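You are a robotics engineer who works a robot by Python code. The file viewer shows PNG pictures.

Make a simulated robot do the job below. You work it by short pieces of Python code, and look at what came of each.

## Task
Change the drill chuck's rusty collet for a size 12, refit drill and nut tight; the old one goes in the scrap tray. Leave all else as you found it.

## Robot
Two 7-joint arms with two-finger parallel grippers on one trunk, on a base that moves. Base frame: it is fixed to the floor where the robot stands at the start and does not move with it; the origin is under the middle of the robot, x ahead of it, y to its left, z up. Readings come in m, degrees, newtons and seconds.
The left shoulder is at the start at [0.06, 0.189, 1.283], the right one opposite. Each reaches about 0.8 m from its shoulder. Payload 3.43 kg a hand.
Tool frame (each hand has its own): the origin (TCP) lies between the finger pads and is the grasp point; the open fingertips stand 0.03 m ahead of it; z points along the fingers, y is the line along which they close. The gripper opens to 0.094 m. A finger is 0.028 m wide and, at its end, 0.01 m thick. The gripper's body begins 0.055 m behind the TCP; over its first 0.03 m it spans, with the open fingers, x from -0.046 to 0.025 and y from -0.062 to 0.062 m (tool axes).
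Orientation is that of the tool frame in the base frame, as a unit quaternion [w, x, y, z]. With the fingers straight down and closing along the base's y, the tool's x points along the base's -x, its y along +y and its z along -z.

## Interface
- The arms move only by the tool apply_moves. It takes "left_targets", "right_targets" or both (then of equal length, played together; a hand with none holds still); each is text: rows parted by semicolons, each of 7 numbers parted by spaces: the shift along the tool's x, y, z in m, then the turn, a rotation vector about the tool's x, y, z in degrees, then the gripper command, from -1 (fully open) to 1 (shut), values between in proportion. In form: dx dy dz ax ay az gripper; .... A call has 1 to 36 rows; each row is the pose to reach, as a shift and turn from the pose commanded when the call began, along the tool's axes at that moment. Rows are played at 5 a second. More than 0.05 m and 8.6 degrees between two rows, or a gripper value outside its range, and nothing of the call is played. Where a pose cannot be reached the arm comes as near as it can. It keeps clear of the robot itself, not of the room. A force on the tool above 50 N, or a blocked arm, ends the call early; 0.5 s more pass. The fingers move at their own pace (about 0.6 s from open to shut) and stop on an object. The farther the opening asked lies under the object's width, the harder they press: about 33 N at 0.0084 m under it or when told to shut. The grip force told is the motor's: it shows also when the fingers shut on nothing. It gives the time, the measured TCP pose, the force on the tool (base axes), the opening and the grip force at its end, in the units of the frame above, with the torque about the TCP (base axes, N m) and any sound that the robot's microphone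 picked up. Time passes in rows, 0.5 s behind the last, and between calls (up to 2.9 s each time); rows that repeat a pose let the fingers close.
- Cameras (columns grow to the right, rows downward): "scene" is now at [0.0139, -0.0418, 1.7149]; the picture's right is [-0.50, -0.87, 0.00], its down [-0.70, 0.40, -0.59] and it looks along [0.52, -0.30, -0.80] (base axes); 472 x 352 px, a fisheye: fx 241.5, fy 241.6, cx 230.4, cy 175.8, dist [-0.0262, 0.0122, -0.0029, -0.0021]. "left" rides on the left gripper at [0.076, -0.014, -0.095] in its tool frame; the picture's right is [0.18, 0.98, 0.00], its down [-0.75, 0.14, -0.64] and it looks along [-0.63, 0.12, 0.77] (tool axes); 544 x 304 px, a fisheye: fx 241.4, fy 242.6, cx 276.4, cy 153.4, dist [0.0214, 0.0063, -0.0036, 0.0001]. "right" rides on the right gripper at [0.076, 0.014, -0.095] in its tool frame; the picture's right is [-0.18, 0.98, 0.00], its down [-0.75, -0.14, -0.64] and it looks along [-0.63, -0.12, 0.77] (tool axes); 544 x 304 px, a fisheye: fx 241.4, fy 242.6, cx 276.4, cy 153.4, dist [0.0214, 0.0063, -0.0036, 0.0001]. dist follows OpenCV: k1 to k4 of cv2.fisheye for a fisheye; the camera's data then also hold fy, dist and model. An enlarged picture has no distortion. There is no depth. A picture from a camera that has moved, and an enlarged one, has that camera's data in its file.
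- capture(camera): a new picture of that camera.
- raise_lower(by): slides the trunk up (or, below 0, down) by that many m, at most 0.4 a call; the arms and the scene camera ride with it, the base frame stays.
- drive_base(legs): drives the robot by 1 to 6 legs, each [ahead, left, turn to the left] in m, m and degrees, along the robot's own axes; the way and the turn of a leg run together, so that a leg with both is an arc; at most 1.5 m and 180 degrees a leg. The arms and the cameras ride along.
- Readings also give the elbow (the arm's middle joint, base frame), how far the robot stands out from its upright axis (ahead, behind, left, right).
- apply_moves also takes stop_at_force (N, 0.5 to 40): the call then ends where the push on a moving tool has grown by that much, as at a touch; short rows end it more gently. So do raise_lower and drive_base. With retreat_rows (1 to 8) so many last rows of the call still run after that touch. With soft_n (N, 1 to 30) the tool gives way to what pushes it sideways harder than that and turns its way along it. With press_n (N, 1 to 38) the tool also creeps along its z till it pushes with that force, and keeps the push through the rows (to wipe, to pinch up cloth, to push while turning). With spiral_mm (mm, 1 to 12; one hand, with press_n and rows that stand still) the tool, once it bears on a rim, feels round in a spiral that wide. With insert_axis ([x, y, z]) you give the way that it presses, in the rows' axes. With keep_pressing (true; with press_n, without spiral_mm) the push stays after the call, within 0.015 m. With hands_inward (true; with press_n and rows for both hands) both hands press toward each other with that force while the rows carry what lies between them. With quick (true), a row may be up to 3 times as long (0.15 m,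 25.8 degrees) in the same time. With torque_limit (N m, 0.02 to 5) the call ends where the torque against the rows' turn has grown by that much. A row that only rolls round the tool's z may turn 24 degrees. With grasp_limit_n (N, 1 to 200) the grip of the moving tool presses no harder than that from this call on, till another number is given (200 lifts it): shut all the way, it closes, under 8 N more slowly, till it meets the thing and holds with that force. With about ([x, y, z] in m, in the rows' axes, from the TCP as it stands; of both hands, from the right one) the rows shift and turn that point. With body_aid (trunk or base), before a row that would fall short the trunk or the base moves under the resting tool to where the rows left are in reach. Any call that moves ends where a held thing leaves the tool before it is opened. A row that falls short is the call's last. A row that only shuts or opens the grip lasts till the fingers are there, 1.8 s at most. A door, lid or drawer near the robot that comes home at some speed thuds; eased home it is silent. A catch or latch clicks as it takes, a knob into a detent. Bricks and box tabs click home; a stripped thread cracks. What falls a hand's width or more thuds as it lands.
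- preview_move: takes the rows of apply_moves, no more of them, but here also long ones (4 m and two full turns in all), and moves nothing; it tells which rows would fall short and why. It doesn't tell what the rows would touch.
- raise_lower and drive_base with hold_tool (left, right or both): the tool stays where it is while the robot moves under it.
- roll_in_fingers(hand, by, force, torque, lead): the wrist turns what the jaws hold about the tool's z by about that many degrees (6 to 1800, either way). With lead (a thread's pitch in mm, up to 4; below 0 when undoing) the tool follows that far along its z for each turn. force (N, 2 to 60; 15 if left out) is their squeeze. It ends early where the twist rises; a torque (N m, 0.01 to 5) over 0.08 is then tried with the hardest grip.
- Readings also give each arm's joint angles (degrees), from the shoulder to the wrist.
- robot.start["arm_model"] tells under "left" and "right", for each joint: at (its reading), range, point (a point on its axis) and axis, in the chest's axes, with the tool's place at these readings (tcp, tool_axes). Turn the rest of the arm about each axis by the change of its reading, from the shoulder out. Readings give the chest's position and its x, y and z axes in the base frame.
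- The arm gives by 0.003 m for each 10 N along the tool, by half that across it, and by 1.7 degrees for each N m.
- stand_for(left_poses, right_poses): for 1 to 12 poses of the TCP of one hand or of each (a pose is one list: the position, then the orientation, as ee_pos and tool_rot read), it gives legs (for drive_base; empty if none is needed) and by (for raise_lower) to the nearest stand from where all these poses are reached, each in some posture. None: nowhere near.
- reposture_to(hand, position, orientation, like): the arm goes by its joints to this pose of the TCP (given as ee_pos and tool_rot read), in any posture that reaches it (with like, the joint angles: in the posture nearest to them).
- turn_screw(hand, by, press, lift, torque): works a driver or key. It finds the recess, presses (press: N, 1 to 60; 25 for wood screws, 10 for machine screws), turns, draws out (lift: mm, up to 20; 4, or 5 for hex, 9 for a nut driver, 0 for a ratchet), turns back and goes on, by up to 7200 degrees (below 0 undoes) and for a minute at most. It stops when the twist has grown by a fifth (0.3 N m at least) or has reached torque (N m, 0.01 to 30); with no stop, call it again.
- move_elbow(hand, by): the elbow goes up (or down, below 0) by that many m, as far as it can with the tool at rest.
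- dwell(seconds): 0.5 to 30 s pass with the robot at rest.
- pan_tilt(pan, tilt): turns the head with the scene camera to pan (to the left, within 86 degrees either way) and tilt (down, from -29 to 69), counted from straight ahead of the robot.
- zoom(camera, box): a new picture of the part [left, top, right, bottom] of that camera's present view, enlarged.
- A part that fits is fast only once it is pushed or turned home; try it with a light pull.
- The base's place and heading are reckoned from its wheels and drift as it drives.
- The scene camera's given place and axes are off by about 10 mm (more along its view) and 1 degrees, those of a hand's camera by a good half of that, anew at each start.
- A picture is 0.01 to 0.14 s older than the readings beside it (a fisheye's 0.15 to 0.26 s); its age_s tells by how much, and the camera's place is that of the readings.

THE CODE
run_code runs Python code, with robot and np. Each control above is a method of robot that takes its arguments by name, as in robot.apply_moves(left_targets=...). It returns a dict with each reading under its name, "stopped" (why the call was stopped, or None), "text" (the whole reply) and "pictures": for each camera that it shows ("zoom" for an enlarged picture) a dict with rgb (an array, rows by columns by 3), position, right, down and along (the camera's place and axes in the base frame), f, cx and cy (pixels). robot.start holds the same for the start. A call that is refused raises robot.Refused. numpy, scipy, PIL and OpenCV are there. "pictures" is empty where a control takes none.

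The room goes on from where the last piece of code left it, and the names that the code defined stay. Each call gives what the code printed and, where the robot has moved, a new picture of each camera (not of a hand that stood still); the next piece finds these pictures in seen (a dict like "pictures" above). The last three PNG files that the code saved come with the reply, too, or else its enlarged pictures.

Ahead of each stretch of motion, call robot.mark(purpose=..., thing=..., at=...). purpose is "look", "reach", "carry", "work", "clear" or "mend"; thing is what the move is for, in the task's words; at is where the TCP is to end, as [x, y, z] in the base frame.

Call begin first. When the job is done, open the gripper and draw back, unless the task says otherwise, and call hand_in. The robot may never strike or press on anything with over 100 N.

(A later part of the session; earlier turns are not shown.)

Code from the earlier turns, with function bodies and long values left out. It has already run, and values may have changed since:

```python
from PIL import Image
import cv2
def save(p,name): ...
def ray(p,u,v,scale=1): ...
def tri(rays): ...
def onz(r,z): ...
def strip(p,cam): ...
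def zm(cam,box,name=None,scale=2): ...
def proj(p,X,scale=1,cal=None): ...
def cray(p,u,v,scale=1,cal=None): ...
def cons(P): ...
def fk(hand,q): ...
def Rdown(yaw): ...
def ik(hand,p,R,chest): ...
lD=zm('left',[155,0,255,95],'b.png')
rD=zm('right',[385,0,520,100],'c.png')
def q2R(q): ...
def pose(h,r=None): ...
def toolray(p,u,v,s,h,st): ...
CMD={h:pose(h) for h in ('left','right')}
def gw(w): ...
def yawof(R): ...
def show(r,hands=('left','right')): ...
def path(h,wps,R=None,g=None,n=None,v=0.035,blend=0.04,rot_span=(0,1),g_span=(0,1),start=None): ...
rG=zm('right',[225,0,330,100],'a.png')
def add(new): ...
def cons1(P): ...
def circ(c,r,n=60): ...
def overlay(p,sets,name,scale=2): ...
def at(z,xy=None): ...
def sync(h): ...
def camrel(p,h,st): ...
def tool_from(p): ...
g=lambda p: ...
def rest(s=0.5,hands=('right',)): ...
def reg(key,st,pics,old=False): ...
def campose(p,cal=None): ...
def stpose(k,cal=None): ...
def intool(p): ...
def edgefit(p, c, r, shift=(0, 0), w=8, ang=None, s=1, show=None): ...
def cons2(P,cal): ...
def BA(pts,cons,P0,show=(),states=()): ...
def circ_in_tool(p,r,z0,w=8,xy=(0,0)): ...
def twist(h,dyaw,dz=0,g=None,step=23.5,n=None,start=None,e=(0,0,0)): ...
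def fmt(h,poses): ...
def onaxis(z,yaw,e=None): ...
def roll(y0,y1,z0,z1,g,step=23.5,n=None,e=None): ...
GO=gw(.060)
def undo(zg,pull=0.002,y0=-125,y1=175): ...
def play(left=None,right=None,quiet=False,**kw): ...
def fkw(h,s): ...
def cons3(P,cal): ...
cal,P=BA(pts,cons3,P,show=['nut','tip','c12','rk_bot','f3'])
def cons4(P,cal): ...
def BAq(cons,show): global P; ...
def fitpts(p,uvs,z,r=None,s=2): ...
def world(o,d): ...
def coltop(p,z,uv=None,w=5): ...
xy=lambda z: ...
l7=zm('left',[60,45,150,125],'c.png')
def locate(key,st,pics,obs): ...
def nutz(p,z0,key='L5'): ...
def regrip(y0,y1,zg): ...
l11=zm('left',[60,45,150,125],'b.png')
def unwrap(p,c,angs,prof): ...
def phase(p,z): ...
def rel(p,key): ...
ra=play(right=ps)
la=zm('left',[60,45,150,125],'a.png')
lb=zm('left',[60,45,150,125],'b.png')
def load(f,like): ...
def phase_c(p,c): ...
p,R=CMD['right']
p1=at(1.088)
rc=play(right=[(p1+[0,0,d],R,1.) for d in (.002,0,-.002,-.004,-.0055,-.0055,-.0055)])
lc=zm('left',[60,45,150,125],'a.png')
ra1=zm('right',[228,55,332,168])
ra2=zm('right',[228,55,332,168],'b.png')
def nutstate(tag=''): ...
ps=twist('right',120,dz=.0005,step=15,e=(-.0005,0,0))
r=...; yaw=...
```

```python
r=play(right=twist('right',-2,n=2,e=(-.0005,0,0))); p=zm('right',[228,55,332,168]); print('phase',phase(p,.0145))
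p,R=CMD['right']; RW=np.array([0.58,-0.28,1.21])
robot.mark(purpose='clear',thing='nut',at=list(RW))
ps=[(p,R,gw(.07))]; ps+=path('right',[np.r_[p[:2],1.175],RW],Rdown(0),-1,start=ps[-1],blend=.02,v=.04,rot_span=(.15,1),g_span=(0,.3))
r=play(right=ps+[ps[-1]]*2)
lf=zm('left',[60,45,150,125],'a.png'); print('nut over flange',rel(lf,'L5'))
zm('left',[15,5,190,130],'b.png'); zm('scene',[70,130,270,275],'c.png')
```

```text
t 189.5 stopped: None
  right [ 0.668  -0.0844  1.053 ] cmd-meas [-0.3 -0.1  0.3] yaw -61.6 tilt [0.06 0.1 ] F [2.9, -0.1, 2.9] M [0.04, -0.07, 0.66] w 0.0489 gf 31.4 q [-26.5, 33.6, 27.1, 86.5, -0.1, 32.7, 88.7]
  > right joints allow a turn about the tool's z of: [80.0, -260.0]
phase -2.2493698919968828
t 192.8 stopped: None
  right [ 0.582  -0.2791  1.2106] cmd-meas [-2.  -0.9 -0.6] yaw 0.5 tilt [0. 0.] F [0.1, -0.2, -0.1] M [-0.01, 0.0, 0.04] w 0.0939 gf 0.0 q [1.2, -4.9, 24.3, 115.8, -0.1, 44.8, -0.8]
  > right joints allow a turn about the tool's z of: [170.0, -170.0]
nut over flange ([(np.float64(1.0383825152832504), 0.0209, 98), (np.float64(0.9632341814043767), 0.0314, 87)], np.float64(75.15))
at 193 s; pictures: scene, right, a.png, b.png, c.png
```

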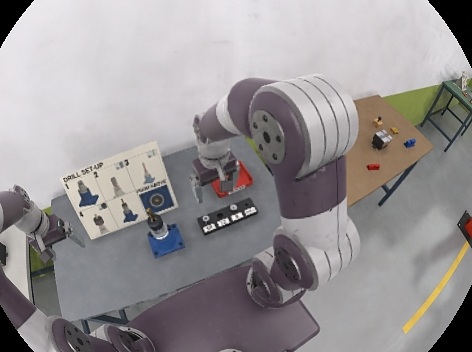

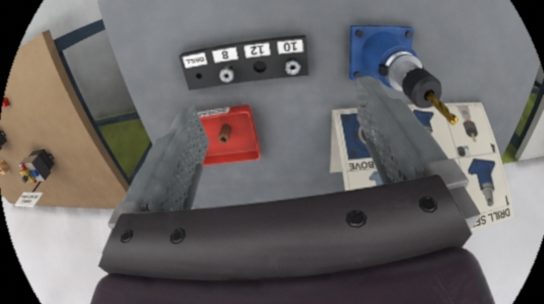

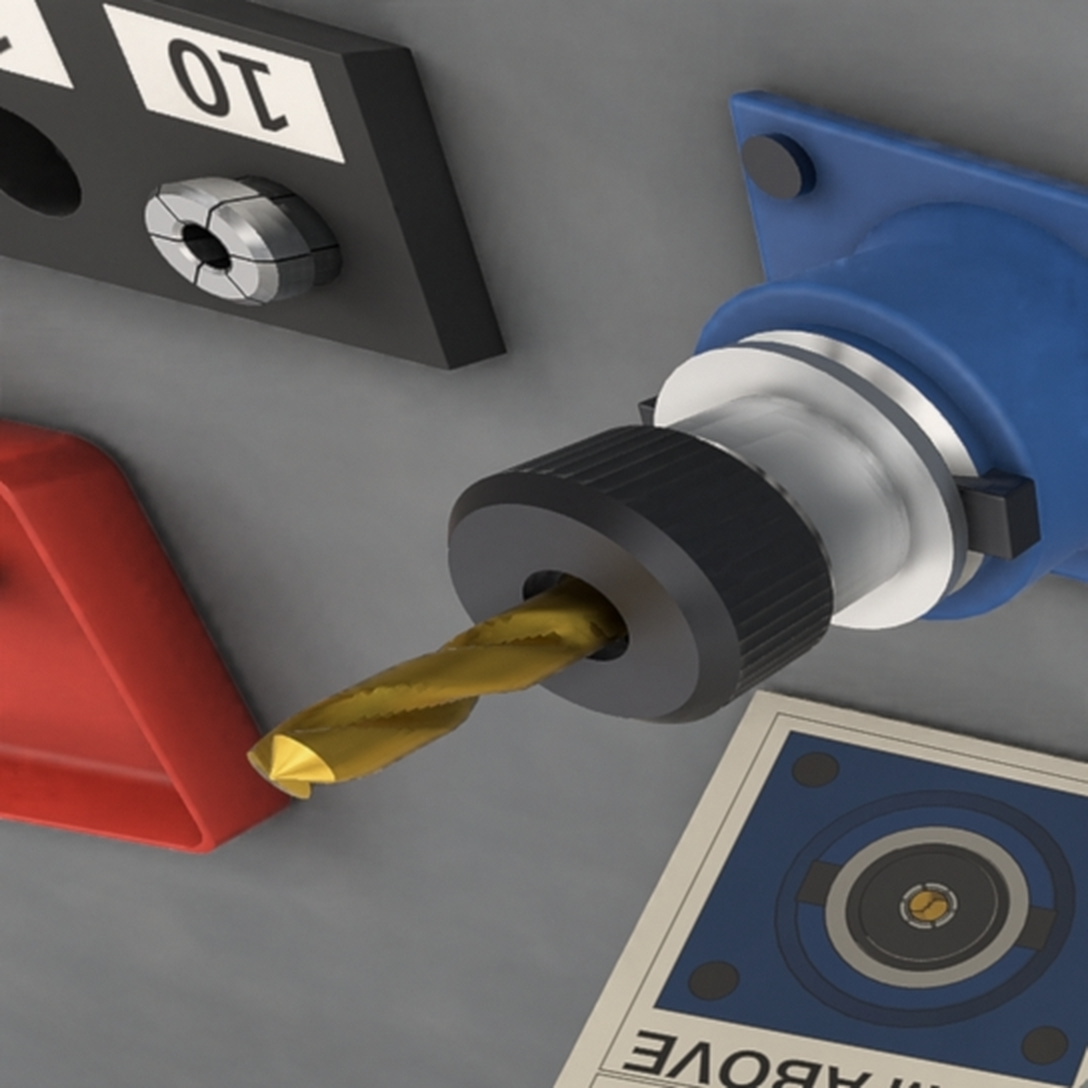

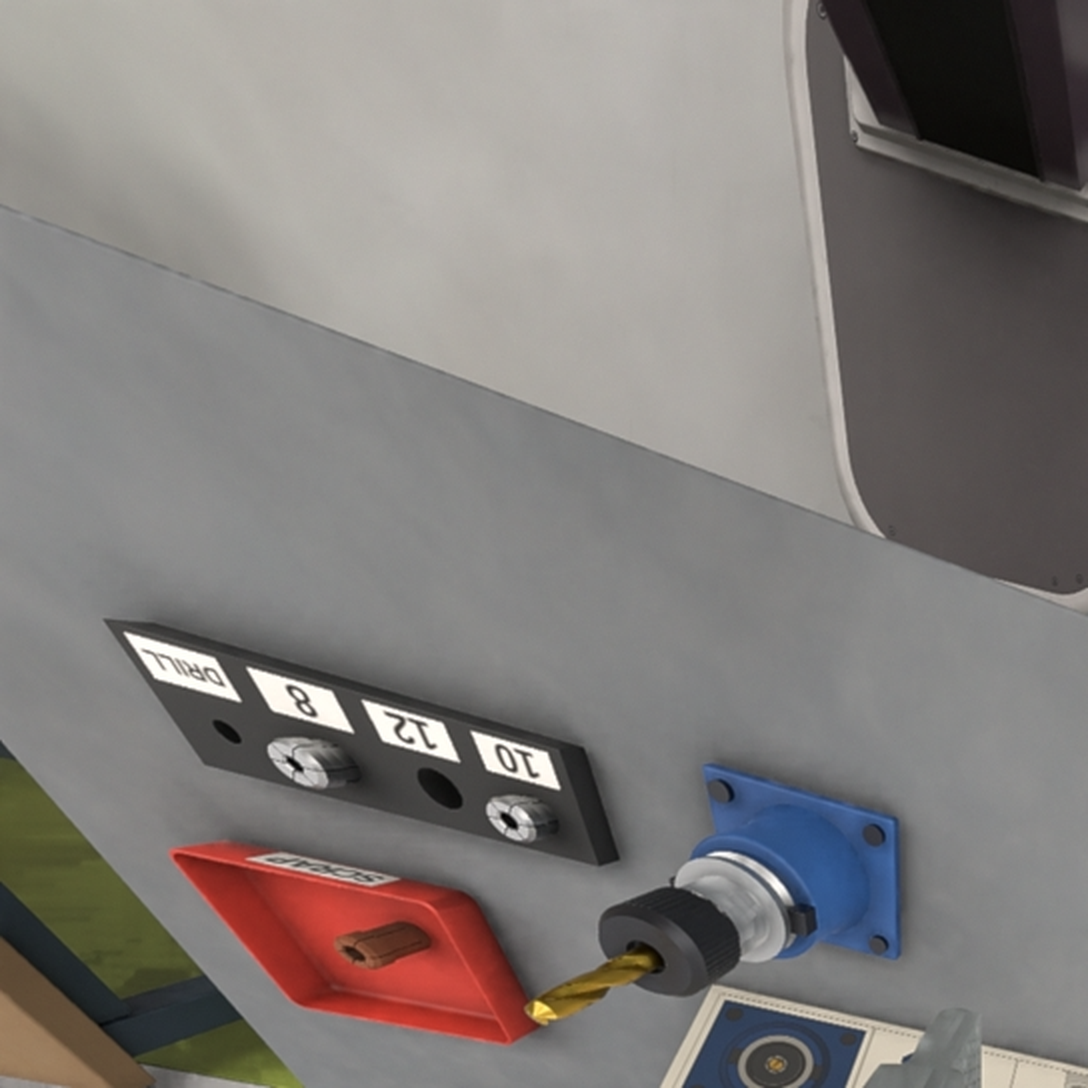

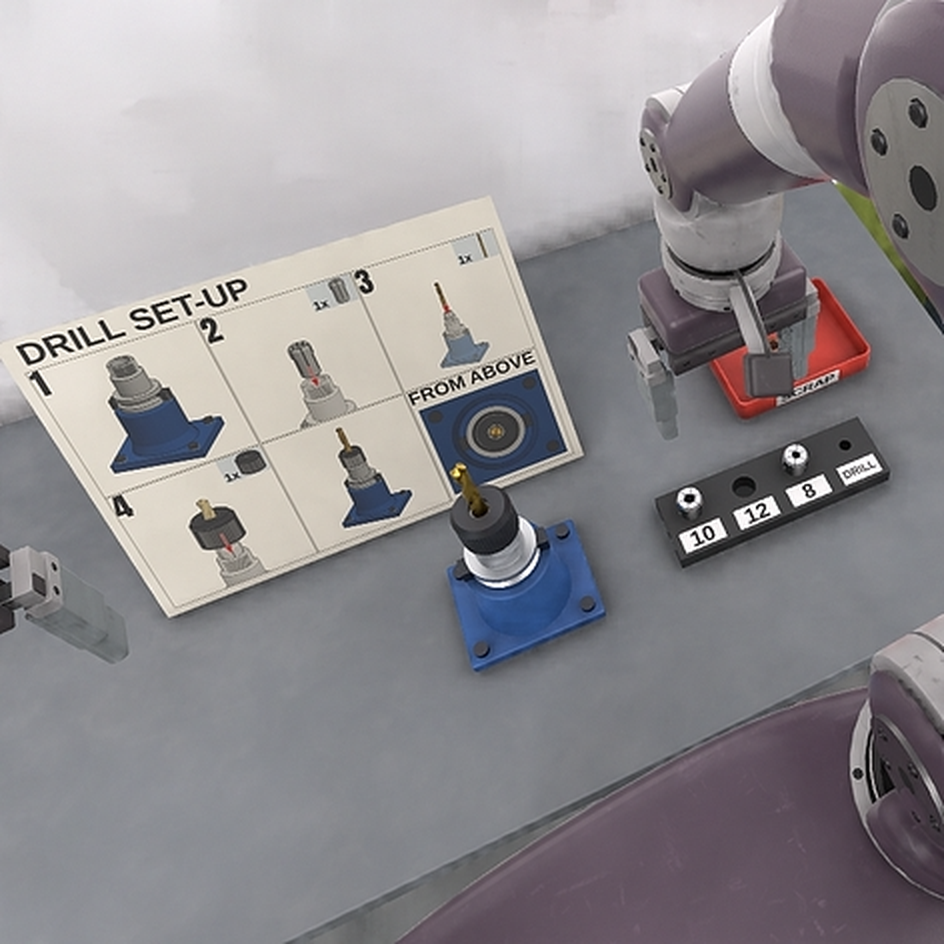

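```python
ims=[]
for i in range(3):
    p=zm('left',[62,70,112,120]); ims.append(p['rgb']); 
    if i<2: robot.dwell(seconds=1.0)
Image.fromarray(np.hstack(ims)).save('a.png')
lf=zm('left',[60,45,150,125],'b.png'); out=rel(lf,'L5'); print(out)
rf=zm('right',[385,45,470,135],'c.png')
```

```text
([(np.float64(1.0385907319361807), 0.0209, 99), (np.float64(0.9634478020630743), 0.0314, 87)], np.float64(75.14))
at 195 s; pictures: scene, a.png, b.png, c.png
```

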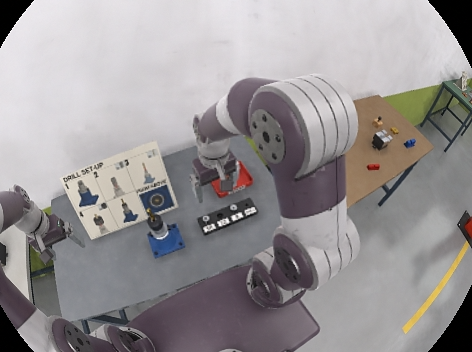

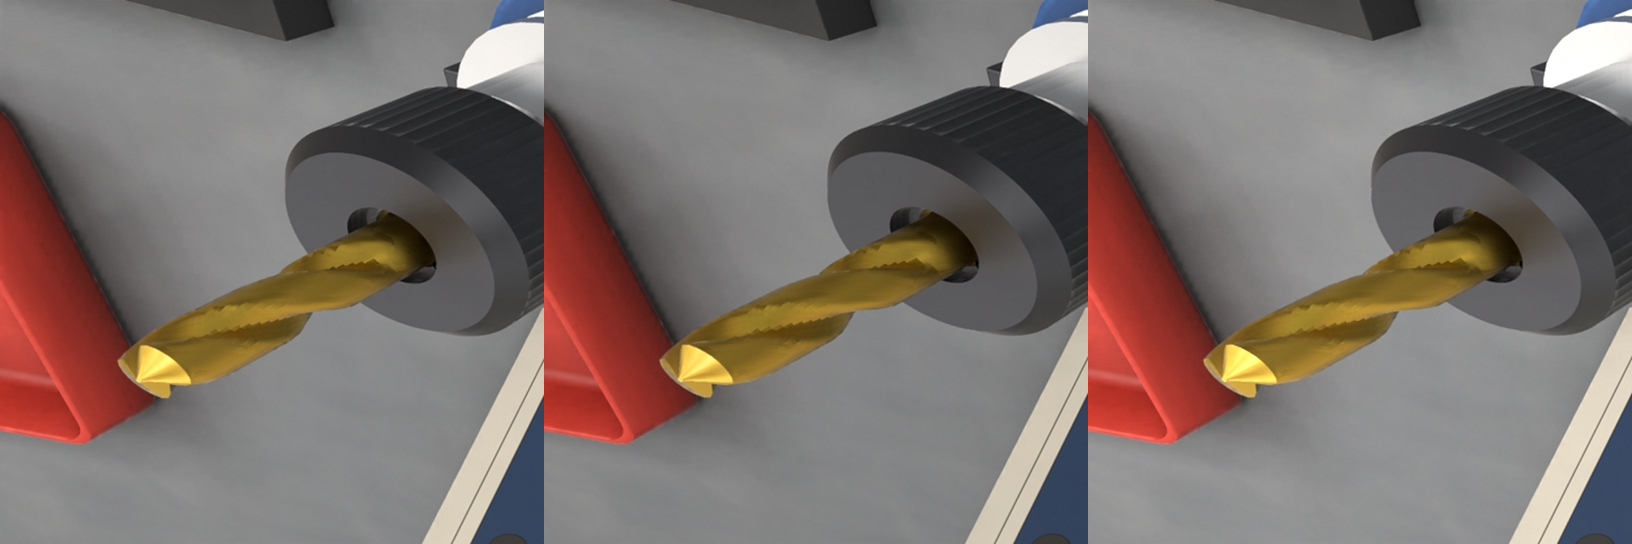

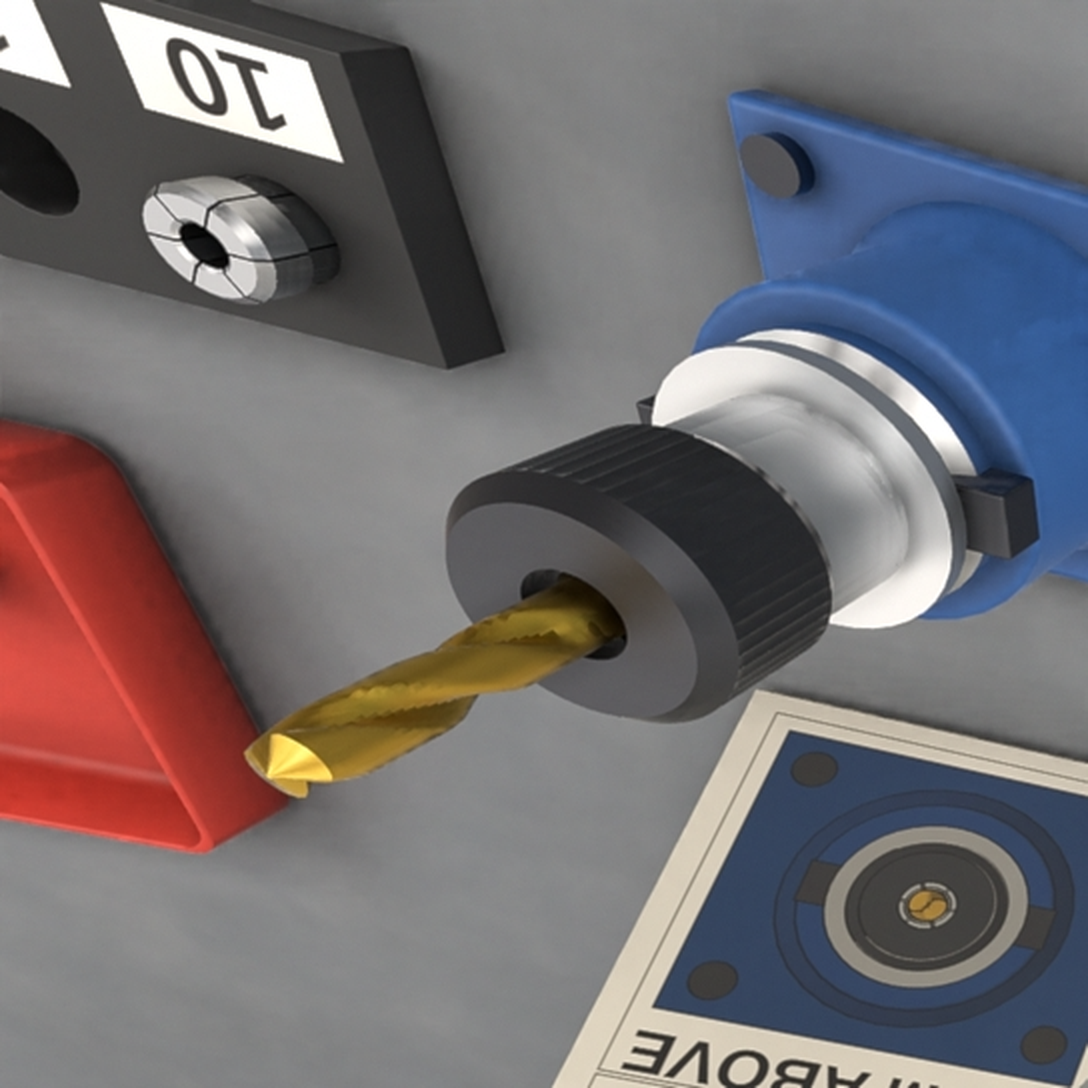

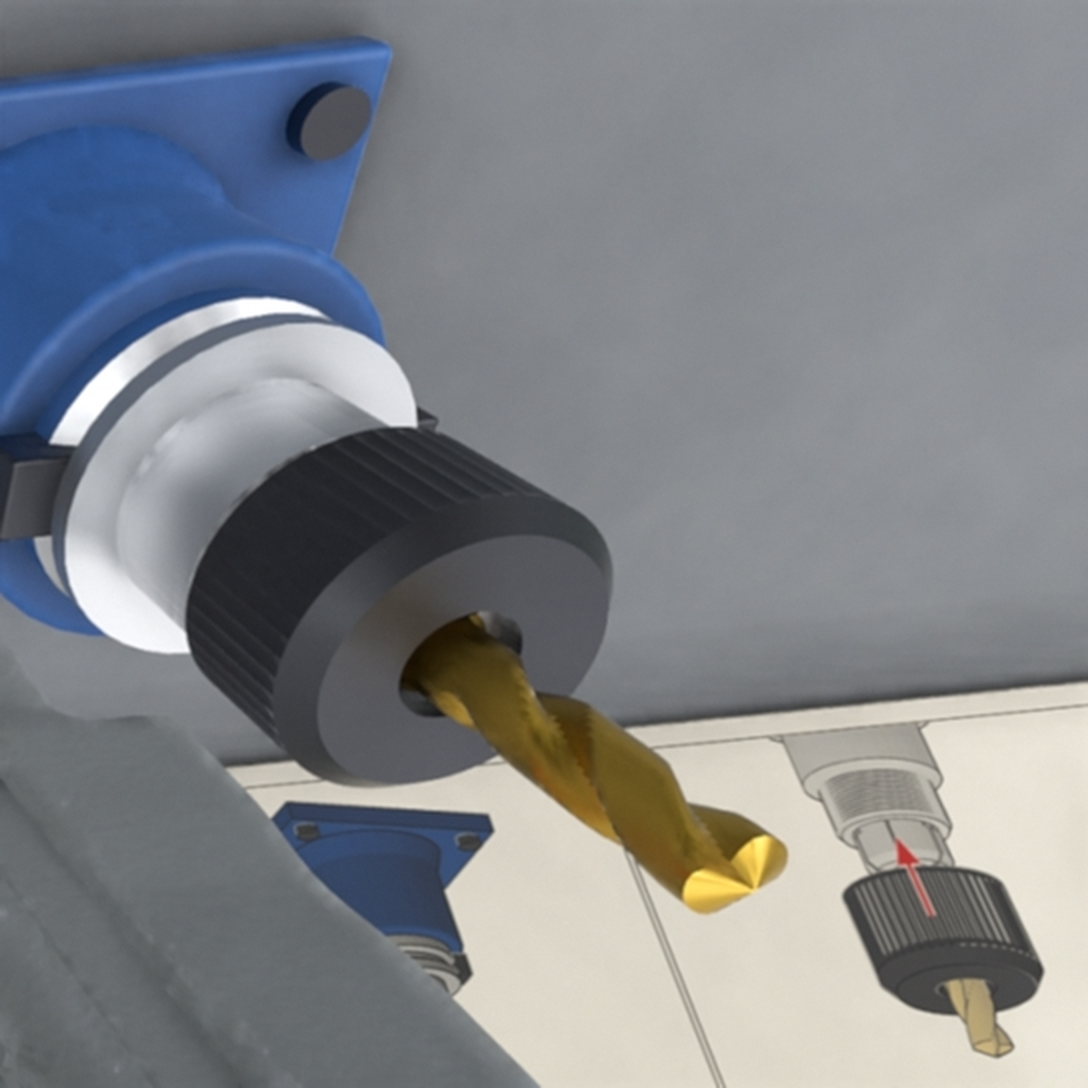

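```python
lf['st']='L5'; cL=edgefit(lf,P['nut'],.021,w=6); cR=edgefit(rf,P['nut'],.021,np.array([461,663])/2-proj(rf,P['nut']),w=6)
n=tri([cray(lf,*cL[2]),cray(rf,*cR[2])])[0]; tp=tri([cray(lf,268,778,2),cray(rf,752,890,2)])[0]
print('tip over nut now (mm)',(tp-n)*1000,'at start',(P['tip']-P['nut'])*1000)
for p_,R_,g_ in ps[:9]: print(p_,round(yawof(R_)),'opening',round((1-g_)/2*.0943,3),'tip in tool',(R_.T@(P['tip']-p_)).round(3))
Image.fromarray(np.vstack([np.hstack([cv2.resize(x['rgb'][265:415,105:335],None,fx=2.4,fy=2.4,interpolation=cv2.INTER_CUBIC) for x in row]) for row in ((l7,l11),(la,lc),(lb,lf))])).save('a.png')
```

```text
tip over nut now (mm) [ 0.6581 -0.2132 67.4515] at start [-0.3552 -0.3238 66.5721]
[ 0.6677 -0.0845  1.0533] -63 opening 0.07 tip in tool [-0.    -0.    -0.053]
[ 0.6677 -0.0845  1.0675] -63 opening 0.073 tip in tool [-0.    -0.    -0.038]
[ 0.6677 -0.0845  1.0958] -63 opening 0.08 tip in tool [-0.   -0.   -0.01]
[ 0.6677 -0.0845  1.1312] -57 opening 0.089 tip in tool [-0.    -0.     0.025]
[ 0.6668 -0.0864  1.1663] -49 opening 0.094 tip in tool [0.001 0.002 0.06 ]
[ 0.6543 -0.1143  1.1803] -41 opening 0.094 tip in tool [0.009 0.031 0.074]
[ 0.64   -0.1462  1.186 ] -33 opening 0.094 tip in tool [0.011 0.066 0.08 ]
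[ 0.6257 -0.178   1.1917] -25 opening 0.094 tip in tool [0.002 0.102 0.086]
[ 0.6114 -0.2099  1.1975] -17 opening 0.094 tip in tool [-0.016  0.136  0.092]
at 195 s; pictures: a.png
```

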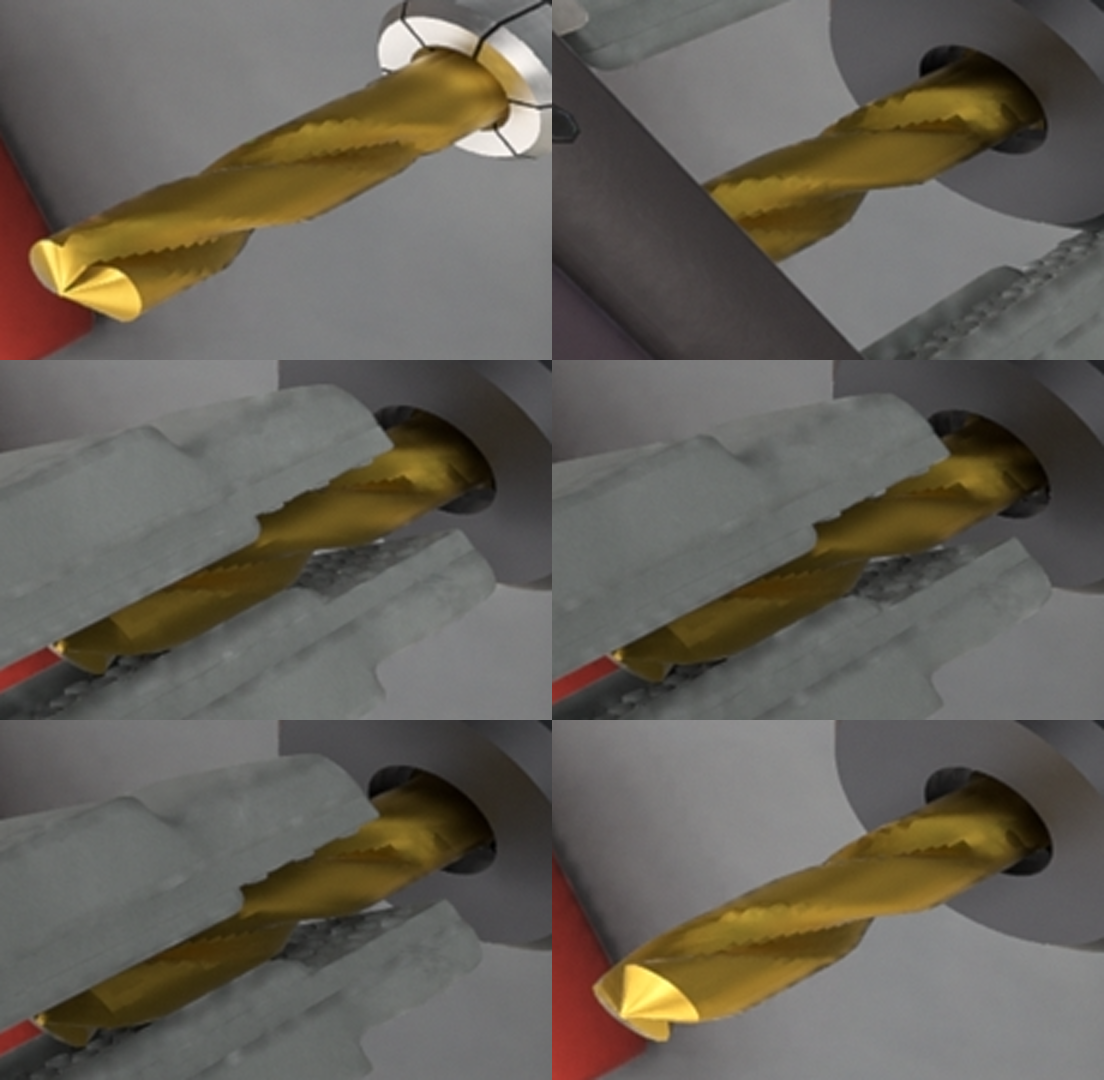

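```python
print(cL,cR)
lt=zm('left',[66,94,90,114],'a.png'); rt=zm('right',[440,108,464,130],'b.png')
overlay(rf,[circ(cR[0],cR[1])],'c.png')
```

```text
(array([ 0.6678, -0.0836,  1.0393]), np.float64(0.020936443297672865), array([286.7861, 307.2182]), 100) (array([ 0.6686, -0.0851,  1.0393]), np.float64(0.020925355830574314), array([229.5041, 332.3103]), 93)
at 195 s; pictures: a.png, b.png, c.png
```

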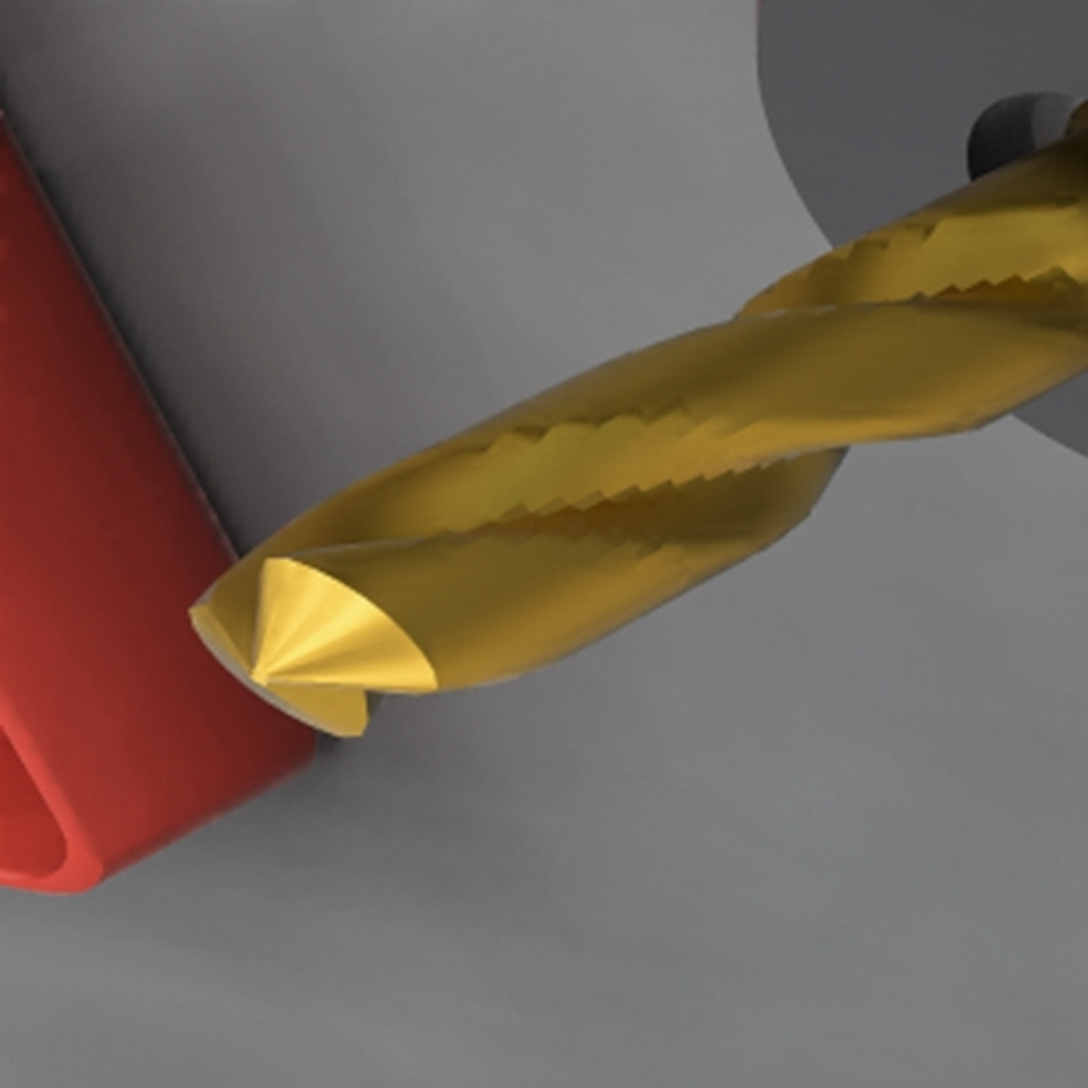

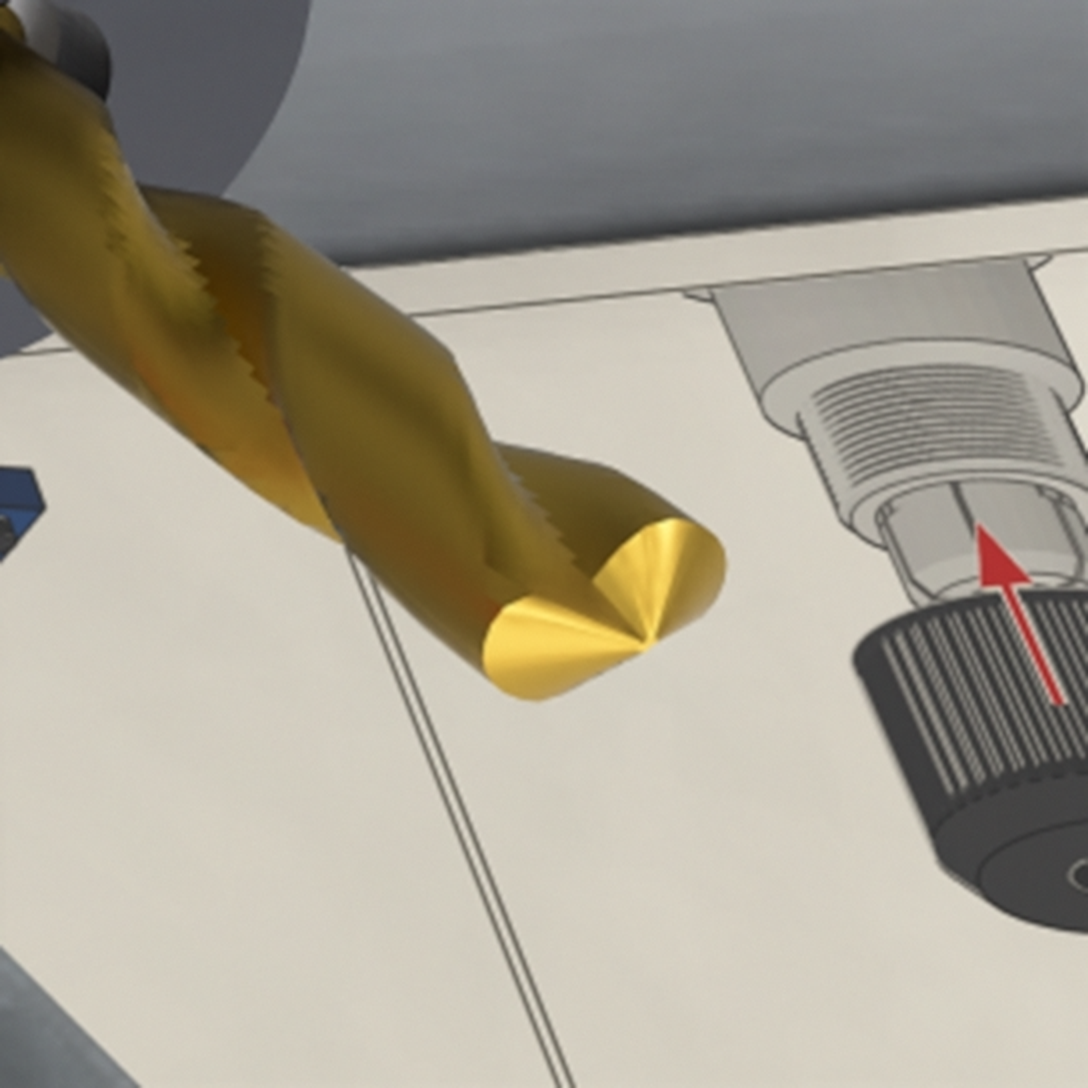

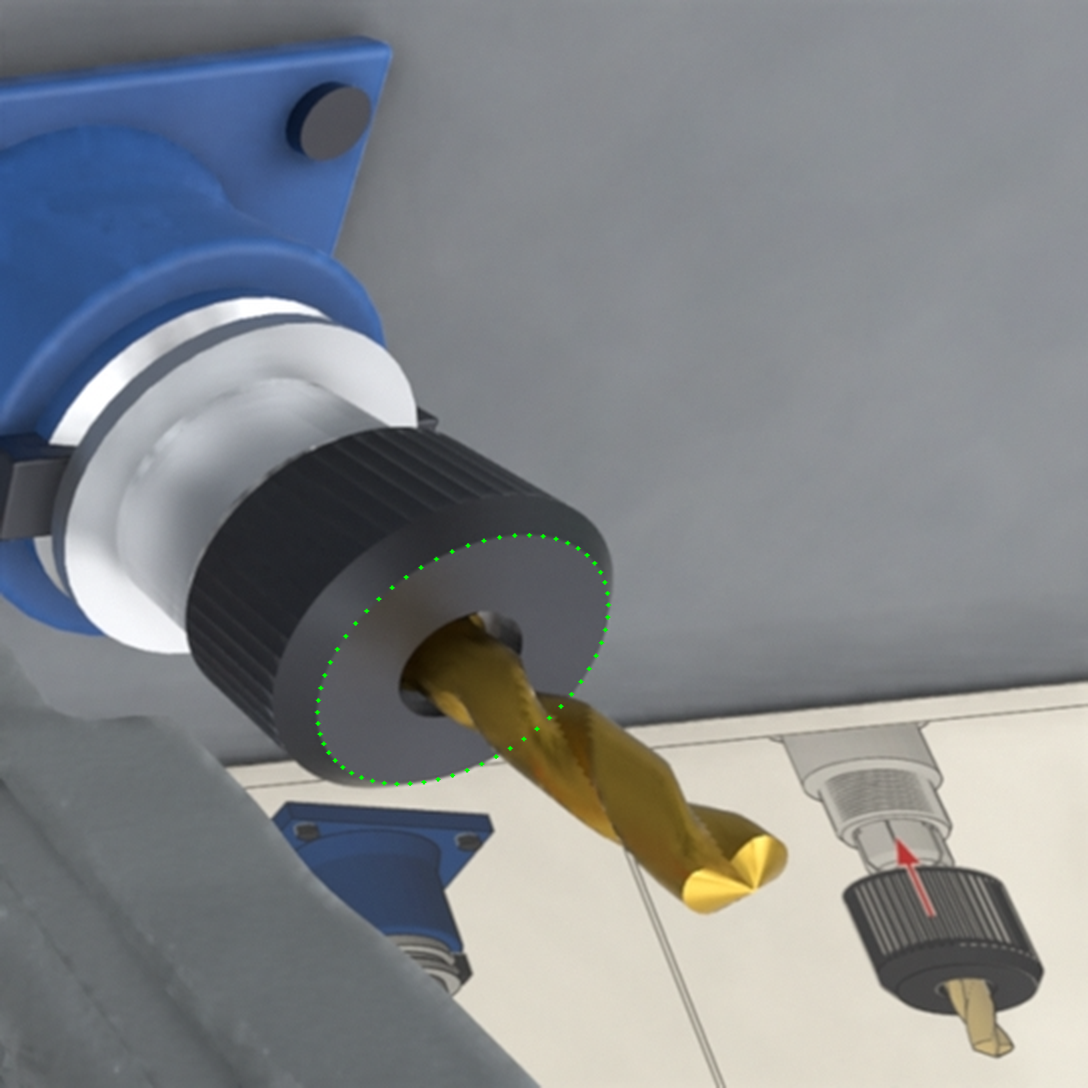

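```python
lt['st']='L5'
def over(pairs):
    rays=[]
    for pn,c,pt,uv in pairs:
        o,_=campose(pn); cen=o+(c[0]-o)*.021/c[1]; _,d=cray(pt,*uv,2); rays.append((o-cen,d))
    x,e=tri(rays); return (x*1000).round(2),e
print('now  ',over([(lf,cL,lt,(258,680)),(rf,cR,rt,(649,645))]))
print('start',over([(lD,edgefit(lD,P['nut'],.021,w=4),lD,(226,979)),(rD,edgefit(rD,P['nut'],.021,w=3),rD,(702,993)),(rG,edgefit(rG,P['nut'],.021,w=4),rG,(587,993))]))
```

```text
now   (array([ 0.6 ,  0.12, 67.56]), [0.0, 0.0])
start (array([-0.4 , -0.18, 66.79]), [0.0002, 0.0002, 0.0003])
at 195 s; pictures: none, as the robot has not moved
```

Request:
hand_in()

```text
Handed in.
```

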